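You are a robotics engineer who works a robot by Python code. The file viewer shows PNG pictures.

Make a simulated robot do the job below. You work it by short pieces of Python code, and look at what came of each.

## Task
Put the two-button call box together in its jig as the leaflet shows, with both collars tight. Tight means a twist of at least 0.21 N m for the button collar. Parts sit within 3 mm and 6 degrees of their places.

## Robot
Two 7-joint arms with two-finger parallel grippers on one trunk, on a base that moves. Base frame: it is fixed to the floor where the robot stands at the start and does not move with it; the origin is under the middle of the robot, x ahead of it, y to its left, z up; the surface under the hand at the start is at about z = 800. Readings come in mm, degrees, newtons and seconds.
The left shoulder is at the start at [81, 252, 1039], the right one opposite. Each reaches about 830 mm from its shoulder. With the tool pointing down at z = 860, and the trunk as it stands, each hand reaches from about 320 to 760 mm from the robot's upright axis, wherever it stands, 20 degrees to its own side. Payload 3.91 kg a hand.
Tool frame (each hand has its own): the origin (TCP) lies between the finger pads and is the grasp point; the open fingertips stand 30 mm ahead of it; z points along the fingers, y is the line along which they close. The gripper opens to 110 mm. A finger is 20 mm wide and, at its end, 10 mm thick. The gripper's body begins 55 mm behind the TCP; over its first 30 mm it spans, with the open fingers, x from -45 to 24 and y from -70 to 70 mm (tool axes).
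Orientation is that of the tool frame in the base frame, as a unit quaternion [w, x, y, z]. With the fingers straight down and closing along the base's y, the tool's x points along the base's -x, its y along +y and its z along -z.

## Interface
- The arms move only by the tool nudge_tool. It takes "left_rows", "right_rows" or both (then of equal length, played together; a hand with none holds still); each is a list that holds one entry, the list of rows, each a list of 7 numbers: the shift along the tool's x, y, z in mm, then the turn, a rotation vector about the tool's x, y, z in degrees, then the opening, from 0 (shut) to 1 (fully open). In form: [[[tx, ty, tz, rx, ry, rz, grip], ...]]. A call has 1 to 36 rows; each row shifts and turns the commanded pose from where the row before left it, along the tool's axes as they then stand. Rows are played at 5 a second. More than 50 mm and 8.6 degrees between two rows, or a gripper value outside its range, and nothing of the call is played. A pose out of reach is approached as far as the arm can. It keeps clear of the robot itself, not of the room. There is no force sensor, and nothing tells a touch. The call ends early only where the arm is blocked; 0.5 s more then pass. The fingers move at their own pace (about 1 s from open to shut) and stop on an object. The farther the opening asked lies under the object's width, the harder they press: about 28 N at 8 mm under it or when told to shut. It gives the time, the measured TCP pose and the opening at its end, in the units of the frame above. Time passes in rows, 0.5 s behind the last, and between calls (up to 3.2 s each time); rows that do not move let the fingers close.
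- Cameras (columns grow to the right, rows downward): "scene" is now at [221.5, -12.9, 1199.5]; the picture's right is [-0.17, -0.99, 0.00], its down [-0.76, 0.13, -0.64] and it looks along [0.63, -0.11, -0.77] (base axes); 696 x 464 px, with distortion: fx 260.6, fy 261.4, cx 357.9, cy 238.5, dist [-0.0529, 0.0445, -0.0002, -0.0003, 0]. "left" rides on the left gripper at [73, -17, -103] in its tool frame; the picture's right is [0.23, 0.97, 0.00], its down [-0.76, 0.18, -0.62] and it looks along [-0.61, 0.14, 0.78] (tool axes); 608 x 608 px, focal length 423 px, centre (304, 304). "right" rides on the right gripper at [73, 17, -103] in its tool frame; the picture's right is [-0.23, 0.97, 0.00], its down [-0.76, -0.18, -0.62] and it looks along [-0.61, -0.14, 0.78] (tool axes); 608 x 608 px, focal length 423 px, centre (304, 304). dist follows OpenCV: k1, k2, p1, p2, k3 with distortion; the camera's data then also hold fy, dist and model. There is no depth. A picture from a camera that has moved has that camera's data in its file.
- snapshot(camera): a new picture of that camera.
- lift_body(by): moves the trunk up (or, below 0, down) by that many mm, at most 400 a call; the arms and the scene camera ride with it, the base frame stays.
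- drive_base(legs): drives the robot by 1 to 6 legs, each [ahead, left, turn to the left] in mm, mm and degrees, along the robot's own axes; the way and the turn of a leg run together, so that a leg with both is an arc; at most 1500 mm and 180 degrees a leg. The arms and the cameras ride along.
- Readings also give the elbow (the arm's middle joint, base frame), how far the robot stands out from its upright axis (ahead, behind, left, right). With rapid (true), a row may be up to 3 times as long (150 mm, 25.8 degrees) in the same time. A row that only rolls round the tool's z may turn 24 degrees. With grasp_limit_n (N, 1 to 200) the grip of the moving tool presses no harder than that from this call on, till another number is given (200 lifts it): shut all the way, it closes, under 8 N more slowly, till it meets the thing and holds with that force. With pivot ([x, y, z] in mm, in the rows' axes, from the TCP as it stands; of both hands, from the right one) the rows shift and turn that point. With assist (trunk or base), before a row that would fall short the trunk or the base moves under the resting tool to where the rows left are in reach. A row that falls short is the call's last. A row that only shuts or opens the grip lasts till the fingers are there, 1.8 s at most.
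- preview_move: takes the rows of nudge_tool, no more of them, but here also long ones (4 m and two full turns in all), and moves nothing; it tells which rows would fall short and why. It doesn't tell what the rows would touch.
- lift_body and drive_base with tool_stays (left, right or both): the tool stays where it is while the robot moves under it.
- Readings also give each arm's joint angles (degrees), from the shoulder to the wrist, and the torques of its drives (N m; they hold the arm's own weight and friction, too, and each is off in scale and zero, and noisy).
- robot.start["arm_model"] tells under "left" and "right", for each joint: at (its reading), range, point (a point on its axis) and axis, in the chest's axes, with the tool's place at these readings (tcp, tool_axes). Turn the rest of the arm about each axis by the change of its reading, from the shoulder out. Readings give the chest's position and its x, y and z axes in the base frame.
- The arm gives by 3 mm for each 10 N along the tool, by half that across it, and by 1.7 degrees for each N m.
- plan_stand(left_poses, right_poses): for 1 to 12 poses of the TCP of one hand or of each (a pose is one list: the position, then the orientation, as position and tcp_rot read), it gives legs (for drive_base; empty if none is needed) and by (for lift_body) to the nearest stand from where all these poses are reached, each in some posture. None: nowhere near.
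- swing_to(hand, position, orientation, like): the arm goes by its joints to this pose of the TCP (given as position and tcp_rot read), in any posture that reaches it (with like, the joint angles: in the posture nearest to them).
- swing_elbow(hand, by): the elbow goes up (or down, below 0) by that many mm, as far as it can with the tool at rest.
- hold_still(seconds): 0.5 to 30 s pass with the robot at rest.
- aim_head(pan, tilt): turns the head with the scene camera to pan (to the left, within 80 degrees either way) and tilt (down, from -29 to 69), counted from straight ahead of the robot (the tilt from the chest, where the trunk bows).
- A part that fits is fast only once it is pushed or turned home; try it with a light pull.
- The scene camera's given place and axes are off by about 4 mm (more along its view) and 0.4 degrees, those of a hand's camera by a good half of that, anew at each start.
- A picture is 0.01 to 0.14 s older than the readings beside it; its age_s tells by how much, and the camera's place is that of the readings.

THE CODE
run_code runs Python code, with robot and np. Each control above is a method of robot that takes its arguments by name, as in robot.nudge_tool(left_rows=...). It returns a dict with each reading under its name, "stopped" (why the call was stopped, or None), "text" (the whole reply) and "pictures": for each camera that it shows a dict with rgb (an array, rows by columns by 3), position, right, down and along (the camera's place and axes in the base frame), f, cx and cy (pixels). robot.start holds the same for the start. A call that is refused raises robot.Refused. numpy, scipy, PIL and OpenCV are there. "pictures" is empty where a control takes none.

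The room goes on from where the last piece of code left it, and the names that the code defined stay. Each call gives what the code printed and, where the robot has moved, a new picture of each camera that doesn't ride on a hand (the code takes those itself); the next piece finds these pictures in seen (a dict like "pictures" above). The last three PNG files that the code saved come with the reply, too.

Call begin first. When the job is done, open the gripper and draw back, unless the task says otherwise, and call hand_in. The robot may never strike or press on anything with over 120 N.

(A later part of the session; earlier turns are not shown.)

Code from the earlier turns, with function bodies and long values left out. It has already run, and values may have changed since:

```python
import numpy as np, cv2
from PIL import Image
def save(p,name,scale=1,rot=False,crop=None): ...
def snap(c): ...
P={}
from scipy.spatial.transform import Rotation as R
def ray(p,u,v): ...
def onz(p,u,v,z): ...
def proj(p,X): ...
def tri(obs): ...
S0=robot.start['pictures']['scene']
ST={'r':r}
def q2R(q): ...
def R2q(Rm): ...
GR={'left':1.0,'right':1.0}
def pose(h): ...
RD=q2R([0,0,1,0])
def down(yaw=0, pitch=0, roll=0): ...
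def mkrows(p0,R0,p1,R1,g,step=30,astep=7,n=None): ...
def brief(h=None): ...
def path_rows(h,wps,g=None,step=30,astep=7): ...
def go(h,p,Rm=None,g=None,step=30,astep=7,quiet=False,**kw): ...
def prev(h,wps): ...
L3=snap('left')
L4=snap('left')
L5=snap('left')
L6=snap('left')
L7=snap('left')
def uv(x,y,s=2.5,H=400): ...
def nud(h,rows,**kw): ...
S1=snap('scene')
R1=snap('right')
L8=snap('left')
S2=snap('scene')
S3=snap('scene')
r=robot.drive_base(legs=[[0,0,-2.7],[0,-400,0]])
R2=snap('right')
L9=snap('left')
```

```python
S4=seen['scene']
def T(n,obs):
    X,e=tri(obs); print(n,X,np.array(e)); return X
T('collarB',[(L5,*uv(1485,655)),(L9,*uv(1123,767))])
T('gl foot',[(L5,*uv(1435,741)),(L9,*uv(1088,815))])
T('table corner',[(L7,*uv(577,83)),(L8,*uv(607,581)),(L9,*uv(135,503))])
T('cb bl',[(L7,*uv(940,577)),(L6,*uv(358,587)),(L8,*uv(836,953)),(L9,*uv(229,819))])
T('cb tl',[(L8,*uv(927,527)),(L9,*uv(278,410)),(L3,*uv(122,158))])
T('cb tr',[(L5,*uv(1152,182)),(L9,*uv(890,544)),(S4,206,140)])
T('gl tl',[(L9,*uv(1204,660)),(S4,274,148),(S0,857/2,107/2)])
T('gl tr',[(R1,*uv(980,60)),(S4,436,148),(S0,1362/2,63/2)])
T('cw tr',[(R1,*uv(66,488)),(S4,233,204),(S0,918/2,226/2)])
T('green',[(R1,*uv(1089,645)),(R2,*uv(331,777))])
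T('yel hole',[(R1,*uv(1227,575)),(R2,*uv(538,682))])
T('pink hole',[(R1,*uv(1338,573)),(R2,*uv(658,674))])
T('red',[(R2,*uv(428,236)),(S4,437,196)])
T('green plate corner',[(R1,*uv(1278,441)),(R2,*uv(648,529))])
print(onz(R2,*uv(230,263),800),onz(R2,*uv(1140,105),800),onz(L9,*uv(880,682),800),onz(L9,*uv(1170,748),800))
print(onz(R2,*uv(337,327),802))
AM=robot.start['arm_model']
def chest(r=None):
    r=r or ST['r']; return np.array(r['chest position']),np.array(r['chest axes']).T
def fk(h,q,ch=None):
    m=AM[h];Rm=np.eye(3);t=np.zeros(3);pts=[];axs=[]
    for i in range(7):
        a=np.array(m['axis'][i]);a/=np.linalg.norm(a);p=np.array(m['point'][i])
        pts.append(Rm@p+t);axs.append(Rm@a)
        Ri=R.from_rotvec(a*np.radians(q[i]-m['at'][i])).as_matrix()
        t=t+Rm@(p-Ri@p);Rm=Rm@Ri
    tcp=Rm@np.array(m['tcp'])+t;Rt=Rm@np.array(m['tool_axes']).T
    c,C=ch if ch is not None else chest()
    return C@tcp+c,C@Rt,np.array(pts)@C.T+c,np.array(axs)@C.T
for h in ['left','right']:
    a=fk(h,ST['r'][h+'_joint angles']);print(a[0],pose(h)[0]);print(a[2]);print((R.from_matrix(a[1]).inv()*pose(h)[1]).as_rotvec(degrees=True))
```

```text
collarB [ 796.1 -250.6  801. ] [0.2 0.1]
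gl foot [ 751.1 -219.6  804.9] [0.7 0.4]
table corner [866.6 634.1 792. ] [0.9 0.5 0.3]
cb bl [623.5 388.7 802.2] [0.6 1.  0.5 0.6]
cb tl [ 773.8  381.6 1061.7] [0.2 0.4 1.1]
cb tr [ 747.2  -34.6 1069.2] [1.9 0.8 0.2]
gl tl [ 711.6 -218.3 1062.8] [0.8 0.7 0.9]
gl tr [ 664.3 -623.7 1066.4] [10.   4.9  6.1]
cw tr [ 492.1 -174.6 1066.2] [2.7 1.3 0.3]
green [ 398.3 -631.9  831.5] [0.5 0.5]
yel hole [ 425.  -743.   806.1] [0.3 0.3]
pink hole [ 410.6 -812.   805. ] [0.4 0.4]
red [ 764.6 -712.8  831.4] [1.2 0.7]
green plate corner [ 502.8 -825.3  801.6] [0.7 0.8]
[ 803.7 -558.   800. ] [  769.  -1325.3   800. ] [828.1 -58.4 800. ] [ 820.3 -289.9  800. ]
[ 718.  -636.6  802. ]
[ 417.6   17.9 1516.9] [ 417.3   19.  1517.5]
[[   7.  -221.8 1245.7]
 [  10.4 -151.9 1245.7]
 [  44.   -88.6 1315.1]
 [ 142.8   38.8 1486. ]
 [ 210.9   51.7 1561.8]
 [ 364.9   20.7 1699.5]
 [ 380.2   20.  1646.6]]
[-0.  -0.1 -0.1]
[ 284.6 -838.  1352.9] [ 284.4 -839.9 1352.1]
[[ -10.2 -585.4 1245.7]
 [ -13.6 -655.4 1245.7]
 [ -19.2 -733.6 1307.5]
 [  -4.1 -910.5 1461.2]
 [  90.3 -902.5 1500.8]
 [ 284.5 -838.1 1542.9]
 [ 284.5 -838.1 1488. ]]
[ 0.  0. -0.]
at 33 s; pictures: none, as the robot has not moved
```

```python
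import time
from scipy.optimize import least_squares
LEAF={'cw':[(360,254,795),(344,-168,795),(492,-174,1067),(511,247,1067)],
      'cb':[(623,390,795),(604,-29,795),(750,-35,1067),(774,382,1067)],
      'gl':[(563,-201,795),(531,-624,795),(676,-632,1067),(712,-217,1067)]}
def quadpts(c,n=(44,32)):
    a,b,cc,d=map(np.array,c);s=np.linspace(0,1,n[0])[:,None,None];t=np.linspace(0,1,n[1])[None,:,None]
    return ((a*(1-s)+b*s)*(1-t)+(d*(1-s)+cc*s)*t).reshape(-1,3)
from scipy.spatial import cKDTree
OB={k:cKDTree(quadpts(v)) for k,v in LEAF.items()}
def wallx(y): return 833+0.046*(y+58)
def spheres(h,q,ch=None,opening=60):
    tcp,Rt,pts,ax=fk(h,q,ch);S=[]
    for t in np.linspace(0,1,8): S.append((*(pts[1]*(1-t)+pts[3]*t),62,0))
    for t in np.linspace(0,0.75,8): S.append((*(pts[3]*(1-t)+pts[5]*t),58,1))
    S.append((*pts[5],52,2))
    for z in (-150,-125): S.append((*(tcp+Rt@[0,0,z]),42,2))
    for y in (-52,-26,0,26,52):
        for z in (-72,-100):
            for x in (-27,6): S.append((*(tcp+Rt@[x,y,z]),20,3))
    S.append((*(tcp+Rt@[85,20 if h=='right' else -20,-118]),32,4))
    for z in (-40,-20,0,20):
        for s in (-1,1): S.append((*(tcp+Rt@[0,s*(opening/2+6),z]),11,5))
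    return np.array(S)
PN=['upper','fore','wrist','body','cam','finger']
def clear(h,q,ch=None,opening=60):
    S=spheres(h,q,ch,opening);out={}
    for k,t in OB.items():
        d=t.query(S[:,:3])[0]-S[:,3];i=d.argmin();out[k]=(round(d[i]),PN[int(S[i,4])])
    d=wallx(S[:,1])-S[:,0]-S[:,3];i=d.argmin();out['wall']=(round(d[i]),PN[int(S[i,4])])
    m=S[:,4]<5;d=(S[:,2]-S[:,3]-795)[m];i=d.argmin();out['table']=(round(d[i]),PN[int(S[m][i,4])])
    return out
def ik(h,p,Rm,q0,ch=None,w=0.02,margin=1):
    rg=np.array(AM[h]['range']);Rm=Rm.as_matrix();q0=np.clip(q0,rg[:,0]+margin+.01,rg[:,1]-margin-.01)
    def f(q):
        t,Rt,_,_=fk(h,q,ch)
        return np.r_[t-p,R.from_matrix(Rm.T@Rt).as_rotvec()*300,w*(q-q0)]
    s=least_squares(f,q0,bounds=(rg[:,0]+margin,rg[:,1]-margin),max_nfev=60)
    return s.x,np.linalg.norm(s.fun[:6])
def ikall(h,p,Rm,ch=None,n=25,seed=0):
    rg=np.array(AM[h]['range']);rs=np.random.RandomState(seed);out=[]
    for i in range(n):
        q,e=ik(h,np.array(p,float),Rm,rs.uniform(rg[:,0],rg[:,1]),ch,w=0.005)
        if e<1: out.append((min((q-rg[:,0]).min(),(rg[:,1]-q).min()),q))
    return sorted(out,key=lambda a:-a[0])
t0=time.time()
for m,q in ikall('left',[300,20,1350],down(-2.6))[:6]: print(round(m),q,fk('left',q)[2][3],clear('left',q))
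print(time.time()-t0)
for m,q in ikall('right',[423,-317,950],down(-2.6))[:8]: print(round(m),q,fk('right',q)[2][3],clear('right',q))
```

```text
15 [ 21.8 130.5  10.2 102.6 134.6 -99.7  16.5] [  10.4   97.9 1467.6] {'cw': (320, 'finger'), 'cb': (512, 'finger'), 'gl': (519, 'finger'), 'wall': (484, 'wrist'), 'table': (389, 'upper')}
15 [  21.5  129.6   11.3  102.6  134.  -100.4   17.2] [  12.2  101.1 1464. ] {'cw': (320, 'finger'), 'cb': (512, 'finger'), 'gl': (519, 'finger'), 'wall': (484, 'wrist'), 'table': (389, 'upper')}
8 [  21.8  130.6   10.1  102.6  -45.4   99.6 -163.5] [  10.2   97.7 1467.9] {'cw': (320, 'finger'), 'cb': (512, 'finger'), 'gl': (519, 'finger'), 'wall': (485, 'wrist'), 'table': (389, 'upper')}
6 [  15.8  119.7   25.1  102.6  -52.3  108.9 -155.2] [  36.4  130.  1423.2] {'cw': (320, 'finger'), 'cb': (512, 'finger'), 'gl': (519, 'finger'), 'wall': (485, 'wrist'), 'table': (389, 'upper')}
1 [ 131.9  -21.9   71.1  102.6 -126.9 -110.1  -92.4] [ 274.8 -262.2 1417.6] {'cw': (320, 'finger'), 'cb': (512, 'finger'), 'gl': (494, 'upper'), 'wall': (482, 'fore'), 'table': (389, 'upper')}
1 [   9.4  114.7   35.9  102.6  -55.4  113.9 -151.3] [  53.3  141.3 1400. ] {'cw': (320, 'finger'), 'cb': (512, 'finger'), 'gl': (519, 'finger'), 'wall': (485, 'wrist'), 'table': (389, 'upper')}
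2.499171257019043
16 [  86.7   -6.7  -89.7   68.7 -104.    86.7 -104.3] [ 306.1 -601.6 1164.9] {'cw': (74, 'body'), 'cb': (316, 'body'), 'gl': (168, 'finger'), 'wall': (346, 'wrist'), 'table': (207, 'body')}
16 [  82.2   -7.   -83.2   68.7 -110.8   91.4 -105.8] [ 299.6 -599.9 1143.2] {'cw': (74, 'body'), 'cb': (316, 'body'), 'gl': (168, 'finger'), 'wall': (346, 'wrist'), 'table': (207, 'body')}
16 [ 81.1  -7.2 -81.7  68.7  67.7 -92.4  73.8] [ 297.8 -599.1 1138.3] {'cw': (74, 'body'), 'cb': (316, 'body'), 'gl': (168, 'finger'), 'wall': (346, 'wrist'), 'table': (207, 'body')}
14 [  99.1   -8.6 -107.3   68.7  -85.6   73.4 -103.2] [ 314.  -592.9 1225.4] {'cw': (74, 'body'), 'cb': (316, 'body'), 'gl': (168, 'finger'), 'wall': (346, 'wrist'), 'table': (207, 'body')}
14 [ 100.1   -8.9 -108.8   68.7  -83.9   72.3 -103.3] [ 314.  -591.2 1230.6] {'cw': (74, 'body'), 'cb': (316, 'body'), 'gl': (168, 'finger'), 'wall': (346, 'wrist'), 'table': (207, 'body')}
14 [  73.7   -8.9  -71.    68.7 -124.1   99.6 -110.1] [ 282.4 -589.6 1105.3] {'cw': (74, 'body'), 'cb': (316, 'body'), 'gl': (168, 'finger'), 'wall': (346, 'wrist'), 'table': (207, 'body')}
14 [ 101.1   -9.3 -110.3   68.7  -82.3   71.1 -103.5] [ 313.8 -589.4 1235.6] {'cw': (74, 'body'), 'cb': (316, 'body'), 'gl': (168, 'finger'), 'wall': (346, 'wrist'), 'table': (207, 'body')}
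11 [  68.3  -11.2  -63.    68.7   46.5 -104.5   66. ] [ 268.  -577.8 1083.3] {'cw': (74, 'body'), 'cb': (316, 'body'), 'gl': (168, 'finger'), 'wall': (346, 'wrist'), 'table': (207, 'body')}
at 33 s; pictures: none, as the robot has not moved
```

```python
go('left',[380,-10,1450],down(-2.6,50))
r=robot.lift_body(by=-80); ST['r']=r; brief(); print(r['chest position'],r['chest axes'])
print(clear('left',r['left_joint angles']))
prev('right',[([380,-650,1150],down(-2.6)),([420,-450,1020],down(-2.6)),([423,-317,980],down(-2.6))])
```

```text
t=34.6 left p=[ 379.3  -11.7 1450.3] ypr=[-2.2 50.  -0.3] open=109.9 q=[164.0, 73.2, -97.6, 108.4, -85.1, 93.4, -144.6] tau=[6.33, -11.4, 7.3, -6.62, -0.54, -0.6, 0.1] elbow=[84.6, 154.2, 1355.8] stopped=None
t=36.1 left p=[ 379.2   -9.9 1371.1] ypr=[-2.2 50.  -0.5] open=109.9 q=[134.0, 69.0, -37.9, 111.6, -91.8, 115.3, -142.3] tau=[6.86, -2.76, 4.42, -4.84, -0.57, -0.69, 0.19] elbow=[187.0, 145.3, 1225.8] stopped=None
t=36.1 right p=[ 283.1 -839.  1273.9] ypr=[-2.6  0.  -0.1] open=110.3 q=[33.7, 122.8, 22.4, 104.9, 131.9, -108.0, 25.9] tau=[5.78, 11.04, 6.0, -3.54, -0.17, 0.12, 0.09] elbow=[8.7, -932.0, 1350.8] stopped=None
[21.2, -404.8, 1165.4] [[0.9076, -0.0432, -0.4177], [0.0475, 0.9989, -0.0001], [0.4172, -0.0198, 0.9086]]
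{'cw': (294, 'upper'), 'cb': (448, 'finger'), 'gl': (452, 'finger'), 'wall': (430, 'finger'), 'table': (300, 'upper')}
right hand would fall short: row 10, 11, 12, 13, 14, 15 (row 10: joint 2 at its end (1 is at the shoulder); short by 26.0 mm and 0.0 degrees; another posture of the arm reaches the last pose; with assist the robot looks for a place from which the rows are in reach)
at 36 s; pictures: scene
```

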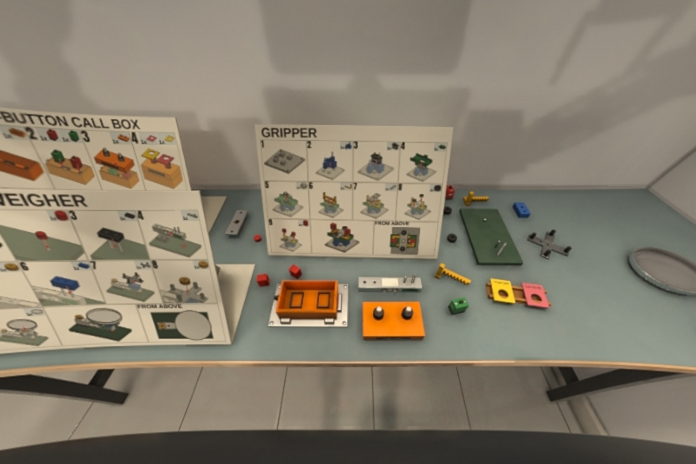

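```python
for tp in ([380,-750,1150],[400,-700,1080],[423,-317,980],[398,-630,850]):
    print(tp)
    for m,q in ikall('right',tp,down(-2.6),n=30)[:8]: print(round(m),q,fk('right',q)[2][3],min(clear('right',q).values()))
```

```text
[380, -750, 1150]
20 [-11.4 120.1  56.4 112.1 118.3 -94.9  45.5] [ 138.7 -938.2 1299.8] (290, 'finger')
20 [-12.5 119.8  57.8 112.1 117.9 -95.5  45.8] [ 140.1 -939.3 1296.7] (290, 'finger')
13 [  8.7 134.2  26.1 112.1 131.  -78.5  34.3] [ 108.6 -890.9 1381.9] (290, 'finger')
12 [  9.4 135.1  24.9 112.1 131.8 -77.7  33.5] [ 107.4 -887.3 1385.9] (290, 'finger')
9 [ 10.9 137.7  21.8 112.1 134.1 -75.5  31.4] [ 104.5 -877.1 1396.7] (290, 'finger')
9 [  11.1  138.    21.4  112.   -45.7   75.3 -148.8] [ 104.2 -875.9 1397.9] (290, 'finger')
5 [ 135.6   63.6  -82.3  112.   -70.5  110.5 -127.5] [ 175.5 -949.5 1223.3] (290, 'finger')
2 [ -49.2  116.8  103.6  112.1  108.4 -112.7   53.4] [ 181.1 -948.8 1212.8] (290, 'finger')
[400, -700, 1080]
21 [-22.4 126.   57.4 115.8 113.1 -83.7  53.2] [ 184.3 -919.6 1292.3] (230, 'finger')
21 [-21.4 126.3  56.1 115.8 113.6 -83.   52.9] [ 183.3 -918.3 1295.8] (230, 'finger')
18 [ 135.1   58.3  -94.4  115.7  -74.7   97.  -122.1] [ 203.1 -933.4 1224.8] (230, 'finger')
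10 [ 121.2   57.8  -77.4  115.7  -78.7  104.7 -120.3] [ 214.8 -932.4 1186.7] (230, 'finger')
10 [ -5.4 137.2  33.4 115.8 124.6 -68.8  44.8] [ 166.8 -878.4 1365.3] (230, 'finger')
7 [ -58.5  122.2  102.3  115.8  101.4 -104.5   59.7] [ 214.6 -932.5 1187.4] (230, 'finger')
6 [ -2.6 140.8  28.5 115.8 128.2 -65.2  41.9] [ 163.4 -863.5 1382.2] (230, 'finger')
4 [ 111.    55.8  -64.7  115.8   98.1 -110.9   60.9] [ 224.5 -927.2 1156.5] (230, 'finger')
[423, -317, 980]
19 [115.7  -4.2 -88.9  82.2 -89.2  91.2 -93.8] [ 359.2 -618.9 1163.3] (77, 'body')
15 [ 136.7   -8.3 -113.2   82.2  -62.9   68.8  -99.4] [ 336.6 -596.6 1268.2] (77, 'body')
14 [ 106.5   -5.2  -78.3   82.2 -100.   101.1  -94.6] [ 356.1 -613.5 1116.2] (77, 'body')
12 [ 105.1   -5.5  -76.7   82.2   78.3 -102.6   85.2] [ 354.9 -611.8 1109. ] (77, 'body')
12 [ 142.   -10.9 -119.5   82.2  -54.8   63.5 -102.9] [ 324.  -582.9 1291.6] (77, 'body')
12 [ 104.3   -5.7  -75.8   82.2   77.4 -103.4   85. ] [ 354.2 -610.9 1105.2] (77, 'body')
1 [  94.4   -9.3  -64.3   82.2   64.  -114.    81.1] [ 339.4 -591.9 1057.1] (77, 'body')
1 [  94.4   -9.3  -64.3   82.2 -116.   114.   -99. ] [ 339.4 -591.9 1057.2] (77, 'body')
[398, -630, 850]
28 [ 113.3   46.4 -109.8  116.2 -100.4   71.9 -108.4] [ 266.4 -890.4 1140.8] (107, 'body')
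28 [  95.7   48.3  -88.3  116.2 -106.9   84.4 -111.6] [ 247.2 -896.5 1078.6] (107, 'body')
27 [ 121.2   43.8 -119.7  116.2  -97.2   65.3 -107.4] [ 275.4 -880.8 1171.6] (107, 'body')
23 [ 84.8  47.2 -75.1 116.2  68.9 -91.9  65.9] [ 234.9 -892.  1040.7] (107, 'body')
18 [  78.3   45.7  -67.   116.2 -114.1   96.6 -116.1] [ 226.9 -885.9 1017. ] (107, 'body')
17 [ 76.5  45.1 -64.7 116.2  65.  -98.   63.3] [ 224.6 -883.6 1010. ] (107, 'body')
10 [ 134.3   35.7 -137.2  116.2   89.8  -51.6   73.7] [ 291.7 -848.  1231. ] (107, 'body')
9 [-54.3 138.3  54.4 116.2  84.9 -61.1  73.2] [ 280.8 -872.6 1190.6] (107, 'body')
at 36 s; pictures: none, as the robot has not moved
```

```python
def swingcheck(h,q1):
    q0=np.array(ST['r'][h+'_joint angles'])
    for t in np.linspace(0,1,9):
        q=q0*(1-t)+np.array(q1)*t; c=clear(h,q,opening=110); k=min(c,key=lambda k:c[k][0])
        print(f'{t:.2f}',fk(h,q)[0],k,c[k])
q1,e=ik('right',np.array([380,-720,1100]),down(-2.6),[130,60,-88,115,103,-102,58]);print(q1,e)
swingcheck('right',q1)
try:
    r=robot.swing_to(hand='right',position=[380,-720,1100],orientation=R2q(down(-2.6)),like=[float(x) for x in q1]);ST['r']=r;brief('right')
except robot.Refused as e: print(e)
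```

```text
[ 131.9   62.5  -86.   117.9  106.4 -103.    57.5] 0.0005280844305185224
0.00 [ 283.7 -838.5 1272.7] table (300, 'upper')
0.12 [ 269.7 -876.8 1239.7] table (300, 'upper')
0.25 [ 268.5 -893.7 1199.1] table (300, 'upper')
0.38 [ 280.8 -889.4 1159.5] table (300, 'upper')
0.50 [ 302.6 -867.  1127.8] table (300, 'upper')
0.62 [ 327.9 -831.6 1107.4] table (300, 'upper')
0.75 [ 350.9 -790.4 1097.8] gl (296, 'finger')
0.88 [ 368.3 -750.9 1096.3] gl (271, 'finger')
1.00 [ 380. -720. 1100.] gl (256, 'finger')
t=40.5 right p=[ 379.8 -719.2 1100.3] ypr=[-2.6  0.  -0.3] open=110.3 q=[126.7, 62.1, -80.5, 118.1, 104.8, -105.1, 58.4] tau=[13.41, -1.15, 7.85, -0.94, 0.02, -0.05, 0.1] elbow=[189.5, -946.5, 1202.6] stopped=None
at 40 s; pictures: scene
```

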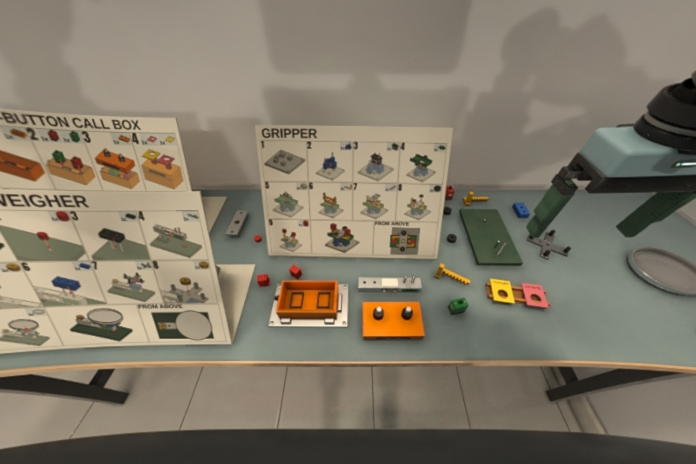

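```python
PICS={}
def shot(h,name=None,file=None,scale=2.5,H=400):
    r=robot.snapshot(camera=h); p=dict(r['pictures'][h])
    if h+'_position' in r: ST['r']={**ST['r'],**r}
    if h!='scene':
        p['tp'],p['tR']=pose(h); p['hand']=h; p['q']=ST['r'][h+'_joint angles']
        if file: save(p,file,scale,rot=True,crop=(0,0,608,H))
    elif file: save(p,file,2)
    if name: PICS[name]=p
    return p
print(robot.snapshot(camera='right').keys())
go('right',[400,-500,1020],down(-2.6))
go('right',[410,-330,960],down(-2.6))
a=shot('right','j1','a.png')
go('right',[440,-330,920],down(-2.6,-15))
a=shot('right','j2','b.png')
print(clear('right',ST['r']['right_joint angles'],opening=110))
```

```text
dict_keys(['stopped', 'text', 'taken', 'pictures'])
t=42.6 right p=[ 400.5 -501.4 1020.1] ypr=[-2.6 -0.1  0.1] open=110.3 q=[122.4, 27.8, -88.4, 112.0, 98.0, -92.1, 84.5] tau=[16.19, 0.6, 8.3, -0.32, -0.12, 0.13, 0.02] elbow=[327.4, -802.9, 1194.9] stopped=None
t=44.5 right p=[ 411.5 -328.5  961. ] ypr=[-2.6 -0.2  0.1] open=110.3 q=[116.4, -1.8, -92.1, 87.3, 91.6, -87.9, 89.0] tau=[18.06, 0.98, 8.43, 0.39, -0.13, 0.11, 0.09] elbow=[361.7, -636.2, 1160.2] stopped=None
t=45.5 right p=[ 437.7 -330.9  920.6] ypr=[ -2.3 -14.6   0.1] open=110.3 q=[109.3, -5.4, -91.7, 67.8, 99.4, -91.1, 72.7] tau=[18.97, -1.18, 7.52, 0.75, 0.14, -0.1, 0.06] elbow=[358.4, -614.2, 1127.0] stopped=None
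{'cw': (86, 'body'), 'cb': (295, 'body'), 'gl': (130, 'body'), 'wall': (281, 'wrist'), 'table': (169, 'body')}
at 45 s; pictures: scene, a.png, b.png
```

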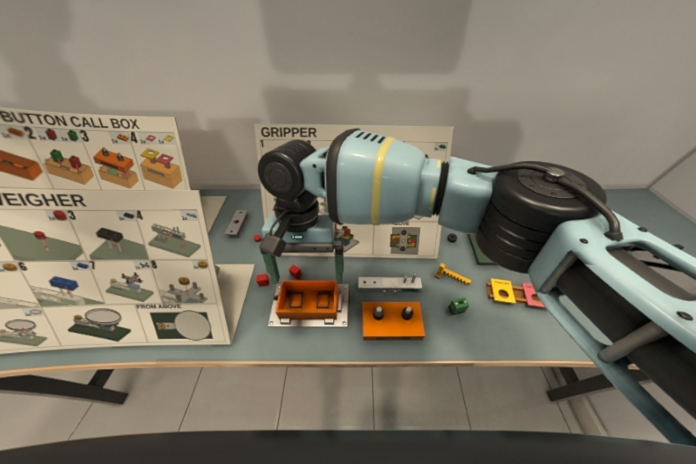

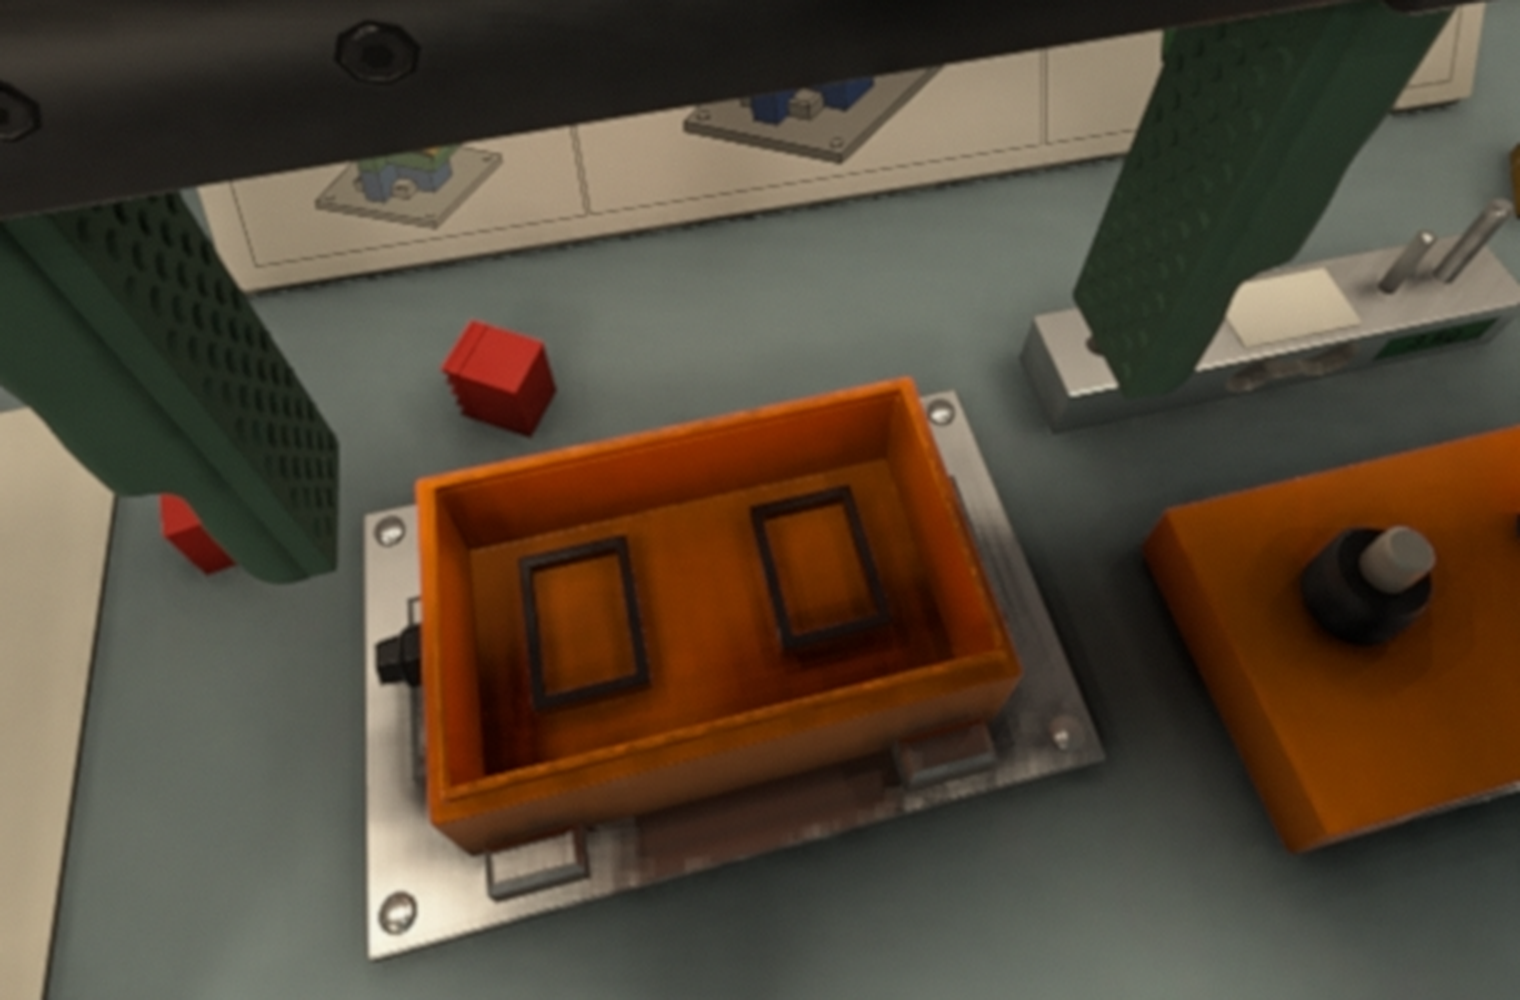

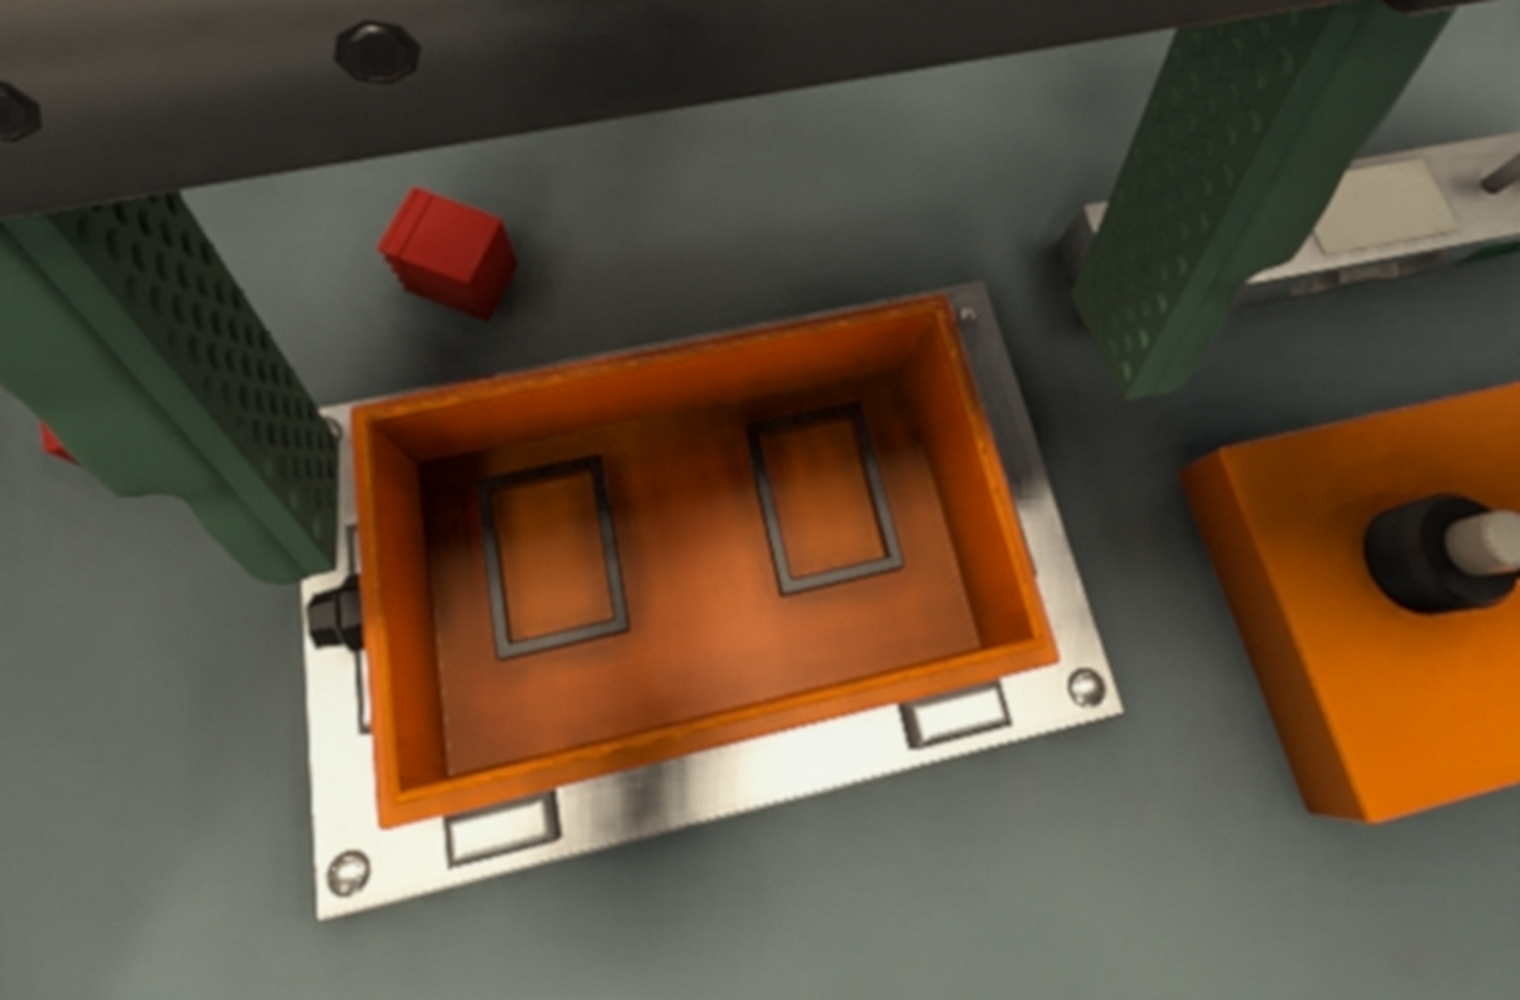

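```python
def T44(p,Rm):
    M=np.eye(4);M[:3,:3]=Rm.as_matrix();M[:3,3]=p;return M
def meas(h,r=None):
    r=r or ST['r']; return np.array(r[h+'_position'],float), q2R(r[h+'_tcp_rot'])
class Trk:
    def __init__(s,h): s.h=h; s.reset()
    def reset(s):
        s.D=np.eye(4); s.obs=[]; s.add()
    def add(s):
        p,Rm=meas(s.h); s.obs.append((s.D.copy(),p,Rm)); s.obs=s.obs[-30:]; s.fit()
    def step(s,rows):
        for w in rows: s.D=s.D@T44(w[:3],R.from_rotvec(w[3:6],degrees=True))
    def fit(s):
        D,p,Rm=s.obs[-1]; T0=T44(p,Rm)@np.linalg.inv(D); Tc=T44(p,Rm)
        rel=[np.linalg.inv(D)@o[0] for o in s.obs]
        def f(x):
            M=Tc@T44(x[:3],R.from_rotvec(x[3:],degrees=True)); out=[]
            for E,o in zip(rel,s.obs):
                A=M@E; out+=[(A[:3,3]-o[1])/0.7,(o[2].inv()*R.from_matrix(A[:3,:3])).as_rotvec(degrees=True)/0.2]
            return np.concatenate(out)
        x=least_squares(f,np.zeros(6)).x
        s.T0=Tc@T44(x[:3],R.from_rotvec(x[3:],degrees=True))@np.linalg.inv(D)
    def cur(s,D=None):
        M=s.T0@(s.D if D is None else D); return M[:3,3].copy(),R.from_matrix(M[:3,:3])
    def res(s):
        for D,p,Rm in s.obs:
            c,Rc=s.cur(D); print(c,p-c,np.round((Rm*Rc.inv()).as_rotvec(degrees=True),2).tolist())
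def hold(t=0.5):
    ST['r']=robot.hold_still(seconds=t); return ST['r']
print(meas('right')[0]); hold(); print(meas('right')[0]); hold(); print(meas('right')[0])
TK={h:Trk(h) for h in ['left','right']}
def pose(h): return TK[h].cur()
def ypr(Rm):
    e=(Rm*RD.inv()).as_euler('ZYX',degrees=True); return np.array([e[0],-e[1],e[2]])
def brief(h=None):
    r=ST['r']
    for hh in ([h] if h else ['left','right']):
        p,Rm=meas(hh);c,Rc=pose(hh)
        print(f"t={r['time_s']} {hh} cmd={c} {ypr(Rc)} dev={p-c} {(Rm*Rc.inv()).as_rotvec(degrees=True)} open={r[hh+'_opening']} q={[round(x) for x in r[hh+'_joint angles']]} tau={r[hh+'_joint torques']}")
def nud(h,rows,free=True,**kw):
    r=robot.nudge_tool(**{h+'_rows':[rows]},**kw); ST['r']=r; GR[h]=rows[-1][6]
    bad=bool(r['stopped'])
    if r['stopped']: print('STOPPED',r['stopped'])
    for l in r['text'].split('\n'):
        if 'reach' in l or 'short' in l or 'block' in l: print('!!',l); bad=True
    if bad: hold(); TK[h].reset(); r['bad']=True
    else:
        TK[h].step(rows)
        if free: TK[h].add()
    return r
def go(h,p,Rm=None,g=None,step=30,astep=7,quiet=False,settle=1,free=True,**kw):
    rows=path_rows(h,[(p,Rm)],g,step,astep); rows+=[[0,0,0,0,0,0,rows[-1][6]]]*settle
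    for i in range(0,len(rows),36):
        r=nud(h,rows[i:i+36],free=free and i+36>=len(rows),**kw)
        if r.get('bad'): break
    if not quiet: brief(h)
    return r
def shot(h,name=None,file=None,scale=2.5,H=400):
    r=robot.snapshot(camera=h); p=dict(r['pictures'][h])
    if h!='scene':
        p['tp'],p['tR']=pose(h); p['mp'],p['mR']=meas(h); p['D']=TK[h].D.copy(); p['hand']=h; p['q']=ST['r'][h+'_joint angles']; p['ch']=chest()
        if file: save(p,file,scale,rot=True,crop=(0,0,608,H))
    elif file: save(p,file,2)
    if name: PICS[name]=p
    return p
views=[([420,-340,950],down(-2.6,0)),([410,-380,940],down(30,0)),([420,-360,940],down(60,0)),([420,-350,940],down(90,0)),([430,-380,960],down(45,-10)),([400,-400,960],down(0,10,10)),([420,-360,950],down(-30,0)),([440,-340,930],down(-15,-15))]
for i,(p,Rm) in enumerate(views):
    q,e=ik('right',np.array(p),Rm,ST['r']['right_joint angles']); c=clear('right',q,opening=110)
    if min(v[0] for v in c.values())<40 or e>1: print('skip',i,c,e); continue
    go('right',p,Rm); shot('right',f'c{i}')
TK['right'].res()
ims=[Image.fromarray(PICS[f'c{i}']['rgb'][:380]).rotate(180) for i in range(8) if f'c{i}' in PICS]
M=Image.new('RGB',(608*3,380*3))
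for i,im in enumerate(ims): M.paste(im,(608*(i%3),380*(i//3)))
M.save('m.png')
```

```text
[ 437.7 -330.9  920.6]
[ 437.6 -330.8  920.7]
[ 437.6 -330.9  920.8]
t=47.7 right cmd=[ 420.5 -340.1  949.4] [-2.7 -0.1  0.1] dev=[ 0.5 -0.1 -0.6] [ 0.1  0.1 -0.1] open=110.3 q=[115, 0, -94, 87, 91, -86, 87] tau=[18.63, 0.88, 8.4, 0.18, -0.13, 0.12, 0.09]
t=49.1 right cmd=[ 410.4 -380.4  940.5] [30.   0.  -0.1] dev=[ 0.9 -0.8  1.1] [-0.  -0.1 -0. ] open=110.3 q=[115, 7, -95, 96, 90, -85, 56] tau=[18.34, 0.02, 8.63, 0.09, 0.03, -0.09, 0.1]
t=50.5 right cmd=[ 419.9 -359.8  940. ] [60.1 -0.   0. ] dev=[-0.5  0.5  0.1] [-0.   0.1  0.2] open=110.3 q=[115, 3, -95, 90, 90, -85, 25] tau=[17.51, 0.85, 8.31, 0.31, -0.18, 0.08, 0.1]
t=51.9 right cmd=[ 419.9 -349.6  939.9] [89.9  0.   0. ] dev=[-0.4  1.7 -0.6] [ 0.1  0.2 -0.3] open=110.3 q=[114, 1, -94, 89, 89, -86, -5] tau=[17.8, 0.5, 8.34, 0.42, -0.12, 0.03, 0.12]
t=53.8 right cmd=[ 429.9 -380.   959.9] [ 45. -10.  -0.] dev=[-0.2 -0.2 -0.4] [-0.2  0.1 -0.1] open=110.3 q=[117, 1, -94, 82, 98, -95, 33] tau=[19.4, 0.93, 7.96, 0.24, -0.02, -0.07, 0.12]
t=55.9 right cmd=[ 399.8 -399.9  959.9] [-0.  10.1 10. ] dev=[-0.8  0.5 -0.5] [ 0.1 -0.3 -0.2] open=110.3 q=[118, 17, -94, 113, 80, -76, 94] tau=[16.47, 0.51, 8.45, 0.03, -0.17, 0.12, 0.03]
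t=57.3 right cmd=[ 419.9 -360.   949.8] [-30.   0.  -0.] dev=[-0.8  0.1 -1. ] [-0.2  0.1 -0.2] open=110.3 q=[116, 3, -94, 91, 91, -86, 115] tau=[17.9, 0.18, 8.47, 0.22, -0.08, 0.03, 0.1]
t=58.5 right cmd=[ 440.  -340.1  930. ] [-15. -15.   0.] dev=[-0.3 -0.4  0.3] [ 0.3  0.  -0.1] open=110.3 q=[110, -2, -90, 72, 100, -89, 86] tau=[19.04, -0.73, 7.63, 1.4, 0.13, 0.09, 0.09]
[ 438.  -330.8  920.3] [-0.4 -0.1  0.5] [-0.07, -0.06, 0.21]
[ 420.4 -339.9  949.5] [ 0.6 -0.3 -0.7] [0.16, 0.05, -0.05]
[ 409.8 -379.8  940.2] [ 1.5 -1.4  1.4] [-0.03, -0.14, 0.1]
[ 419.4 -359.4  939.6] [-0.   0.1  0.5] [-0.05, 0.06, 0.37]
[ 419.6 -349.6  939.6] [-0.1  1.7 -0.3] [0.07, 0.23, -0.15]
[ 429.6 -380.   959.7] [ 0.1 -0.2 -0.2] [-0.24, 0.11, -0.04]
[ 399.6 -399.9  959.8] [-0.6  0.5 -0.4] [0.12, -0.3, -0.12]
[ 419.9 -360.   949.9] [-0.8  0.1 -1.1] [-0.23, 0.05, -0.22]
[ 440.  -340.1  930. ] [-0.3 -0.4  0.3] [0.3, 0.02, -0.1]
at 59 s; pictures: scene, m.png
```

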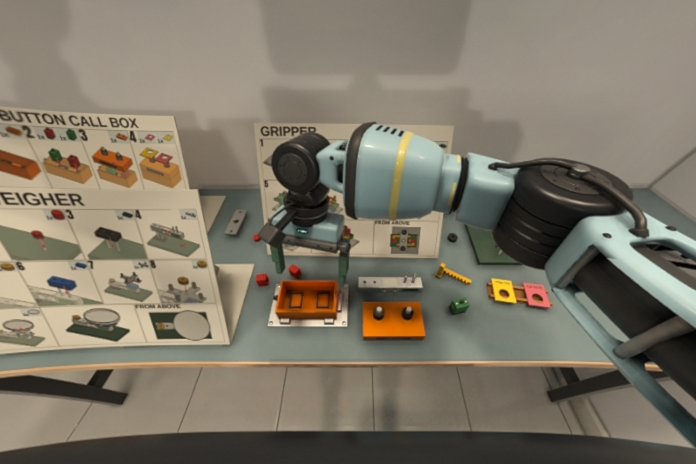

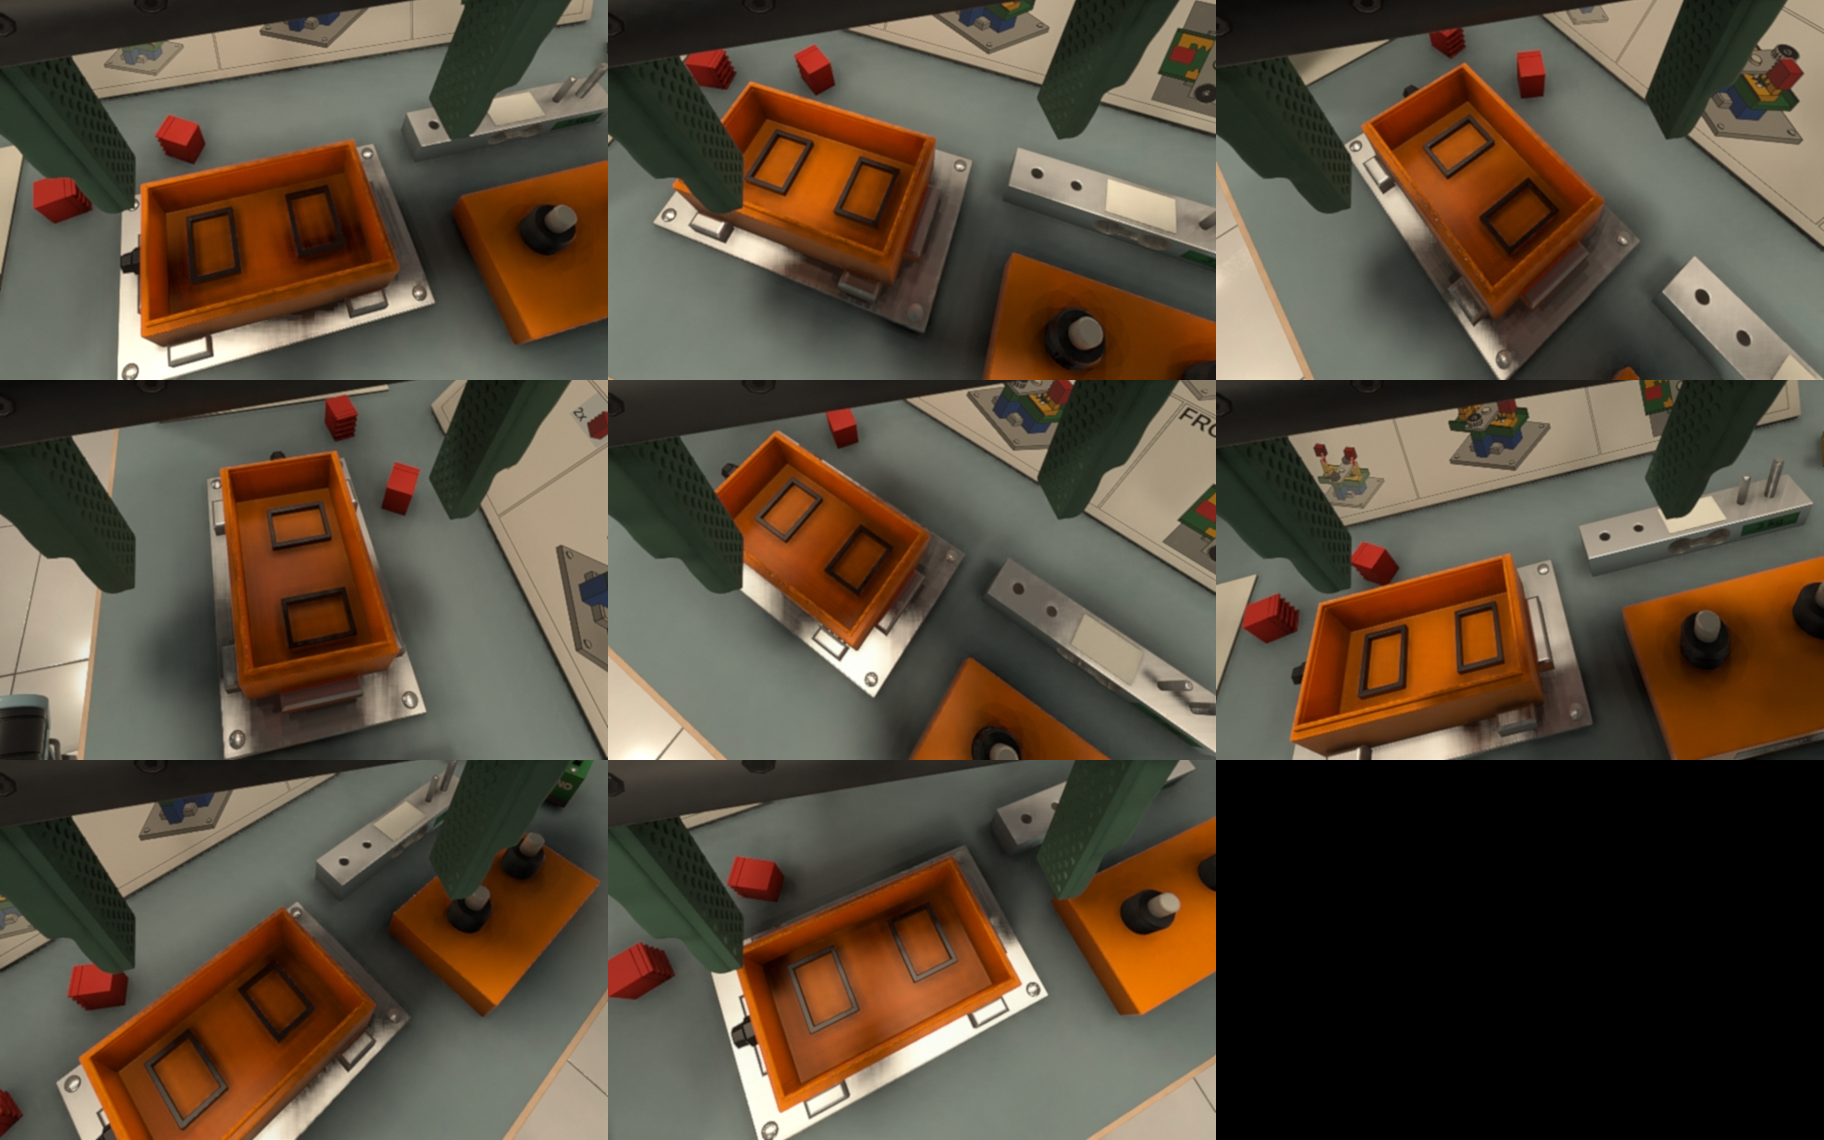

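```python
np.set_printoptions(precision=2,suppress=True,linewidth=160)
def camT(p):
    M=np.eye(4);M[:3,0]=p['right'];M[:3,1]=p['down'];M[:3,2]=p['along'];M[:3,3]=p['position']
    U,_,V=np.linalg.svd(M[:3,:3]);M[:3,:3]=U@V;return M
Es=[np.linalg.inv(T44(PICS[f'c{i}']['mp'],PICS[f'c{i}']['mR']))@camT(PICS[f'c{i}']) for i in range(8)]
for E in Es: print(E[:3,3],R.from_matrix(E[:3,:3]).as_rotvec(degrees=True))
EX0={'right':T44(np.mean([E[:3,3] for E in Es],0),R.from_matrix([E[:3,:3] for E in Es]).mean())}
A={'rim':[(417,481),(913,378),(1018,670),(432,820)],'sL':[(519,558),(627,537),(650,678),(536,703)],'sR':[(752,506),(852,486),(890,618),(782,642)],'jig':[(955,391),(1104,757),(370,959)]}
B={'rim':[(352,407),(947,294),(1057,660),(383,828)],'sL':[(479,478),(603,456),(628,628),(499,659)],'sR':[(748,424),(863,404),(902,565),(782,595)],'jig':[(983,281),(1124,711),(319,920)]}
for k in A:
    for a,b in zip(A[k],B[k]): T(k,[(PICS['j1'],*uv(*a)),(PICS['j2'],*uv(*b))])
```

```text
[  74.61   18.51 -102.97] [-27.45 -34.57  98.57]
[  75.     18.22 -101.25] [-27.46 -34.53  98.8 ]
[  74.09   17.99 -102.15] [-27.42 -34.63  98.84]
[  74.25   17.82 -103.43] [-27.24 -34.59  98.83]
[  73.28   17.44 -102.46] [-27.48 -34.53  98.71]
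[  74.18   16.05 -103.  ] [-27.5  -34.56  98.66]
[  73.82   18.75 -102.85] [-27.44 -34.47  98.86]
[  72.91   17.35 -102.55] [-27.41 -34.53  98.87]
rim [ 463.24 -261.78  837.9 ] [1.29 1.59]
rim [ 456.75 -380.25  840.42] [0.78 0.96]
rim [ 386.17 -375.55  842.76] [1.2  1.42]
rim [ 391.09 -259.91  841.95] [1.62 1.92]
sL [ 450.4  -278.87  811.57] [1.44 1.69]
sL [ 448.39 -305.19  811.94] [1.1  1.29]
sL [ 412.77 -303.44  816.04] [0.79 0.91]
sL [ 413.33 -278.62  819.53] [1.04 1.21]
sR [ 446.93 -336.86  814.12] [1.   1.18]
sR [ 444.76 -362.32  815.25] [0.82 0.97]
sR [ 410.2  -359.5   817.89] [0.85 0.99]
sR [ 410.53 -333.75  822.03] [1.15 1.34]
jig [ 469.59 -402.56  802.91] [1.12 1.34]
jig [ 371.82 -397.92  804.45] [1.08 1.23]
jig [ 378.4  -236.63  802.55] [1.02 1.15]
at 59 s; pictures: none, as the robot has not moved
```

```python
from scipy.ndimage import map_coordinates, gaussian_filter
def withT(p,M):
    q=dict(p);q['position']=M[:3,3];q['right']=M[:3,0];q['down']=M[:3,1];q['along']=M[:3,2];return q
def dT(x): return T44(x[:3],R.from_rotvec(x[3:6],degrees=True))
def gmask(h):
    m=np.zeros((608,608),np.uint8)
    if h=='right':
        polys=[[(0,0),(1520,0),(1520,10),(1450,20),(1290,275),(1240,295),(1190,395),(1120,405),(1065,295),(1165,35),(185,195),(345,445),(342,578),(270,592),(180,505),(115,503),(0,400)]]
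    else:
        polys=[[(25,0),(1520,0),(1520,350),(1370,495),(1305,495),(1245,575),(1148,575),(1148,432),(1292,195),(335,40),(435,290),(380,400),(315,392),(255,278),(205,262)]]
    for pl in polys: cv2.fillPoly(m,[np.array([uv(*a) for a in pl]).round().astype(np.int32)],1)
    m[398:]=1
    return cv2.dilate(m,np.ones((5,5),np.uint8))
GM={h:gmask(h) for h in ['left','right']}
def prep(p):
    if 'img' not in p: p['img']=[gaussian_filter(p['rgb'][:,:,c].astype(float),0.7) for c in range(3)]
    return p['img']
def edgefind(p,P0,Tn,rad=4,thr=6,mask=None,func=None):
    # P0: Nx2 px, Tn: Nx2 normals
    img=prep(p);s=np.arange(-rad-1,rad+1.01,0.25)
    X=P0[:,None,0]+s*Tn[:,None,0];Y=P0[:,None,1]+s*Tn[:,None,1]
    V=np.stack([map_coordinates(c,[Y,X],order=1,mode='nearest') for c in img],-1)
    if func is None: G=np.linalg.norm(V[:,8:]-V[:,:-8],axis=-1)/2
    else: F=func(V);G=(F[:,8:]-F[:,:-8])/2
    ss=s[4:-4];G=gaussian_filter(G,(0,1.0));i=G.argmax(1);ok=(i>0)&(i<len(ss)-1)&(G.max(1)>thr)
    i=np.clip(i,1,len(ss)-2);n=np.arange(len(i));a,b,c=G[n,i-1],G[n,i],G[n,i+1]
    off=ss[i]+0.25*0.5*(a-c)/np.minimum(a-2*b+c,-1e-9)
    ok&=(P0>3).all(1)&(P0<604).all(1)
    if mask is not None:
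        ii=np.clip(P0.round().astype(int),0,607);ok&=mask[ii[:,1],ii[:,0]]==0
    return P0+off[:,None]*Tn,ok
def rect(cx,cy,z,lx,ly,yaw):
    c,s=np.cos(np.radians(yaw)),np.sin(np.radians(yaw))
    return np.array([[cx+c*a*lx/2-s*b*ly/2,cy+s*a*lx/2+c*b*ly/2,z] for a,b in [(1,1),(1,-1),(-1,-1),(-1,1)]])
def overlay(p,polys,file=None,scale=2.5,H=400,crop=None,cols=None,closed=True):
    crop=crop or (0,0,608,H)
    im=np.array(Image.fromarray(p['rgb']).crop(crop).resize((int((crop[2]-crop[0])*scale),int((crop[3]-crop[1])*scale)),Image.LANCZOS))
    for i,pl in enumerate(polys):
        u=(proj(p,pl)+0.5-crop[:2])*scale-0.5
        col=(cols[i] if cols else (0,255,255))
        if len(u)==1: cv2.drawMarker(im,tuple(int(round(a)) for a in u[0]),col,cv2.MARKER_CROSS,12,1)
        else: cv2.polylines(im,[(u*16).round().astype(np.int32)],closed,col,1,cv2.LINE_AA,4)
    im=Image.fromarray(im).rotate(180)
    if file: im.save(file)
    return im
def montage(ims,file,n=3):
    w=max(i.width for i in ims);h=max(i.height for i in ims);M=Image.new('RGB',(w*min(n,len(ims)),h*((len(ims)+n-1)//n)))
    for i,im in enumerate(ims): M.paste(im,(w*(i%n),h*(i//n)))
    M.save(file)
# manual points in the 8 views (montage coords)
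CP={0:{'rBL':(141,184),'rBR':(354,141),'jBR':(373,145),'jFR':(434,301),'sFR':(420,293),'sFL':(131,371),'sBR':(367,154),'h1':(433,125)},
1:{'rBL':(751,83),'rBR':(935,138),'jBR':(972,159),'jFR':(925,333),'jFL':(654,220),'sFL':(669,215),'sBR':(960,165),'sFR':(916,313),'h1':(1037,173),'h2':(1076,185)},
2:{'rBL':(1465,64),'rBR':(1604,201),'jBR':(1639,241),'jFR':(1503,377),'jFL':(1346,146),'sFL':(1356,146),'sBR':(1624,239),'sFR':(1503,358),'h1':(1702,297),'h2':(1743,338)},
3:{'rBL':(336,452),'jBR':(426,713),'jFL':(207,479),'sFL':(216,484),'sBR':(410,700),'sFR':(237,739)},
4:{'rBL':(778,432),'rBR':(928,526),'jBR':(965,553),'jFR':(875,697),'sFR':(871,679),'sBR':(951,555),'h1':(1018,588),'h2':(1051,611)},
5:{'rBL':(1320,603),'rBR':(1511,554),'jBR':(1549,561),'jFR':(1592,723),'sBR':(1543,569),'sFR':(1575,713),'h1':(1605,536),'h2':(1638,528)},
6:{'rBL':(80,1058),'rBR':(284,909),'jBR':(297,902),'jFR':(409,1019),'sBR':(296,912),'sFR':(394,1017),'h1':(344,861),'h2':(367,845)},
7:{'rBR':(953,857),'jFR':(1047,995),'sFR':(1033,989),'sFL':(770,1130),'h1':(1026,819)}}
OBS=[(i,k,607-(x-608*(i%3)),379-(y-380*(i//3))) for i,d in CP.items() for k,(x,y) in d.items()]
keys=sorted({o[1] for o in OBS})
for src in ['pic','trk','meas']:
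    def base(p):
        if src=='pic': return camT(p)
        if src=='trk': return T44(*TK['right'].cur(p['D']))@EX0['right']
        return T44(p['mp'],p['mR'])@EX0['right']
    Bs={i:base(PICS[f'c{i}']) for i in range(8)}
    X0=np.array([tri([(PICS[f'c{o[0]}'],o[2],o[3]) for o in OBS if o[1]==k])[0] for k in keys])
    def f(x):
        X=x[6:].reshape(-1,3);C={i:withT(PICS[f'c{i}'],Bs[i]@dT(x[:6])) for i in Bs}
        return np.r_[np.concatenate([proj(C[i],X[keys.index(k)])[0]-[u,v] for i,k,u,v in OBS]),x[:3]/3,x[3:6]/0.4]
    s=least_squares(f,np.r_[np.zeros(6),X0.ravel()])
    print(src,'rms',np.sqrt(np.mean(s.fun[:-6]**2)),s.x[:6]); print(dict(zip(keys,s.x[6:].reshape(-1,3).round(1).tolist())))
```

```text
pic rms 1.240491726384079 [-0.9   2.24 -1.47  0.04 -0.2  -0.74]
{'h1': [466.0, -443.9, 816.7], 'h2': [464.5, -466.1, 817.5], 'jBR': [472.4, -405.9, 798.0], 'jFL': [378.3, -238.5, 799.0], 'jFR': [372.5, -402.6, 798.1], 'rBL': [463.9, -262.1, 834.7], 'rBR': [458.9, -382.7, 837.2], 'sBR': [466.1, -399.3, 799.7], 'sFL': [383.9, -244.3, 799.6], 'sFR': [378.4, -396.1, 800.8]}
trk rms 1.3524543119132837 [-1.34  2.15  2.82  0.14 -0.37 -0.19]
{'h1': [464.1, -442.4, 819.0], 'h2': [462.3, -463.9, 819.9], 'jBR': [470.8, -405.5, 800.9], 'jFL': [380.9, -239.0, 799.0], 'jFR': [373.2, -401.1, 801.9], 'rBL': [463.8, -265.7, 837.2], 'rBR': [457.7, -382.8, 839.3], 'sBR': [464.6, -399.1, 802.7], 'sFL': [385.9, -247.3, 803.3], 'sFR': [379.2, -395.1, 803.7]}
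meas rms 1.429218045721105 [-1.31  1.26 -2.68 -0.55  0.   -0.84]
{'h1': [465.6, -442.6, 821.3], 'h2': [463.0, -464.0, 824.1], 'jBR': [470.4, -404.7, 805.8], 'jFL': [378.0, -244.2, 810.3], 'jFR': [373.2, -402.0, 802.4], 'rBL': [461.6, -264.3, 841.4], 'rBR': [458.3, -382.2, 841.3], 'sBR': [464.2, -398.3, 807.3], 'sFL': [384.2, -246.6, 806.7], 'sFR': [378.9, -395.5, 805.6]}
at 59 s; pictures: none, as the robot has not moved
```

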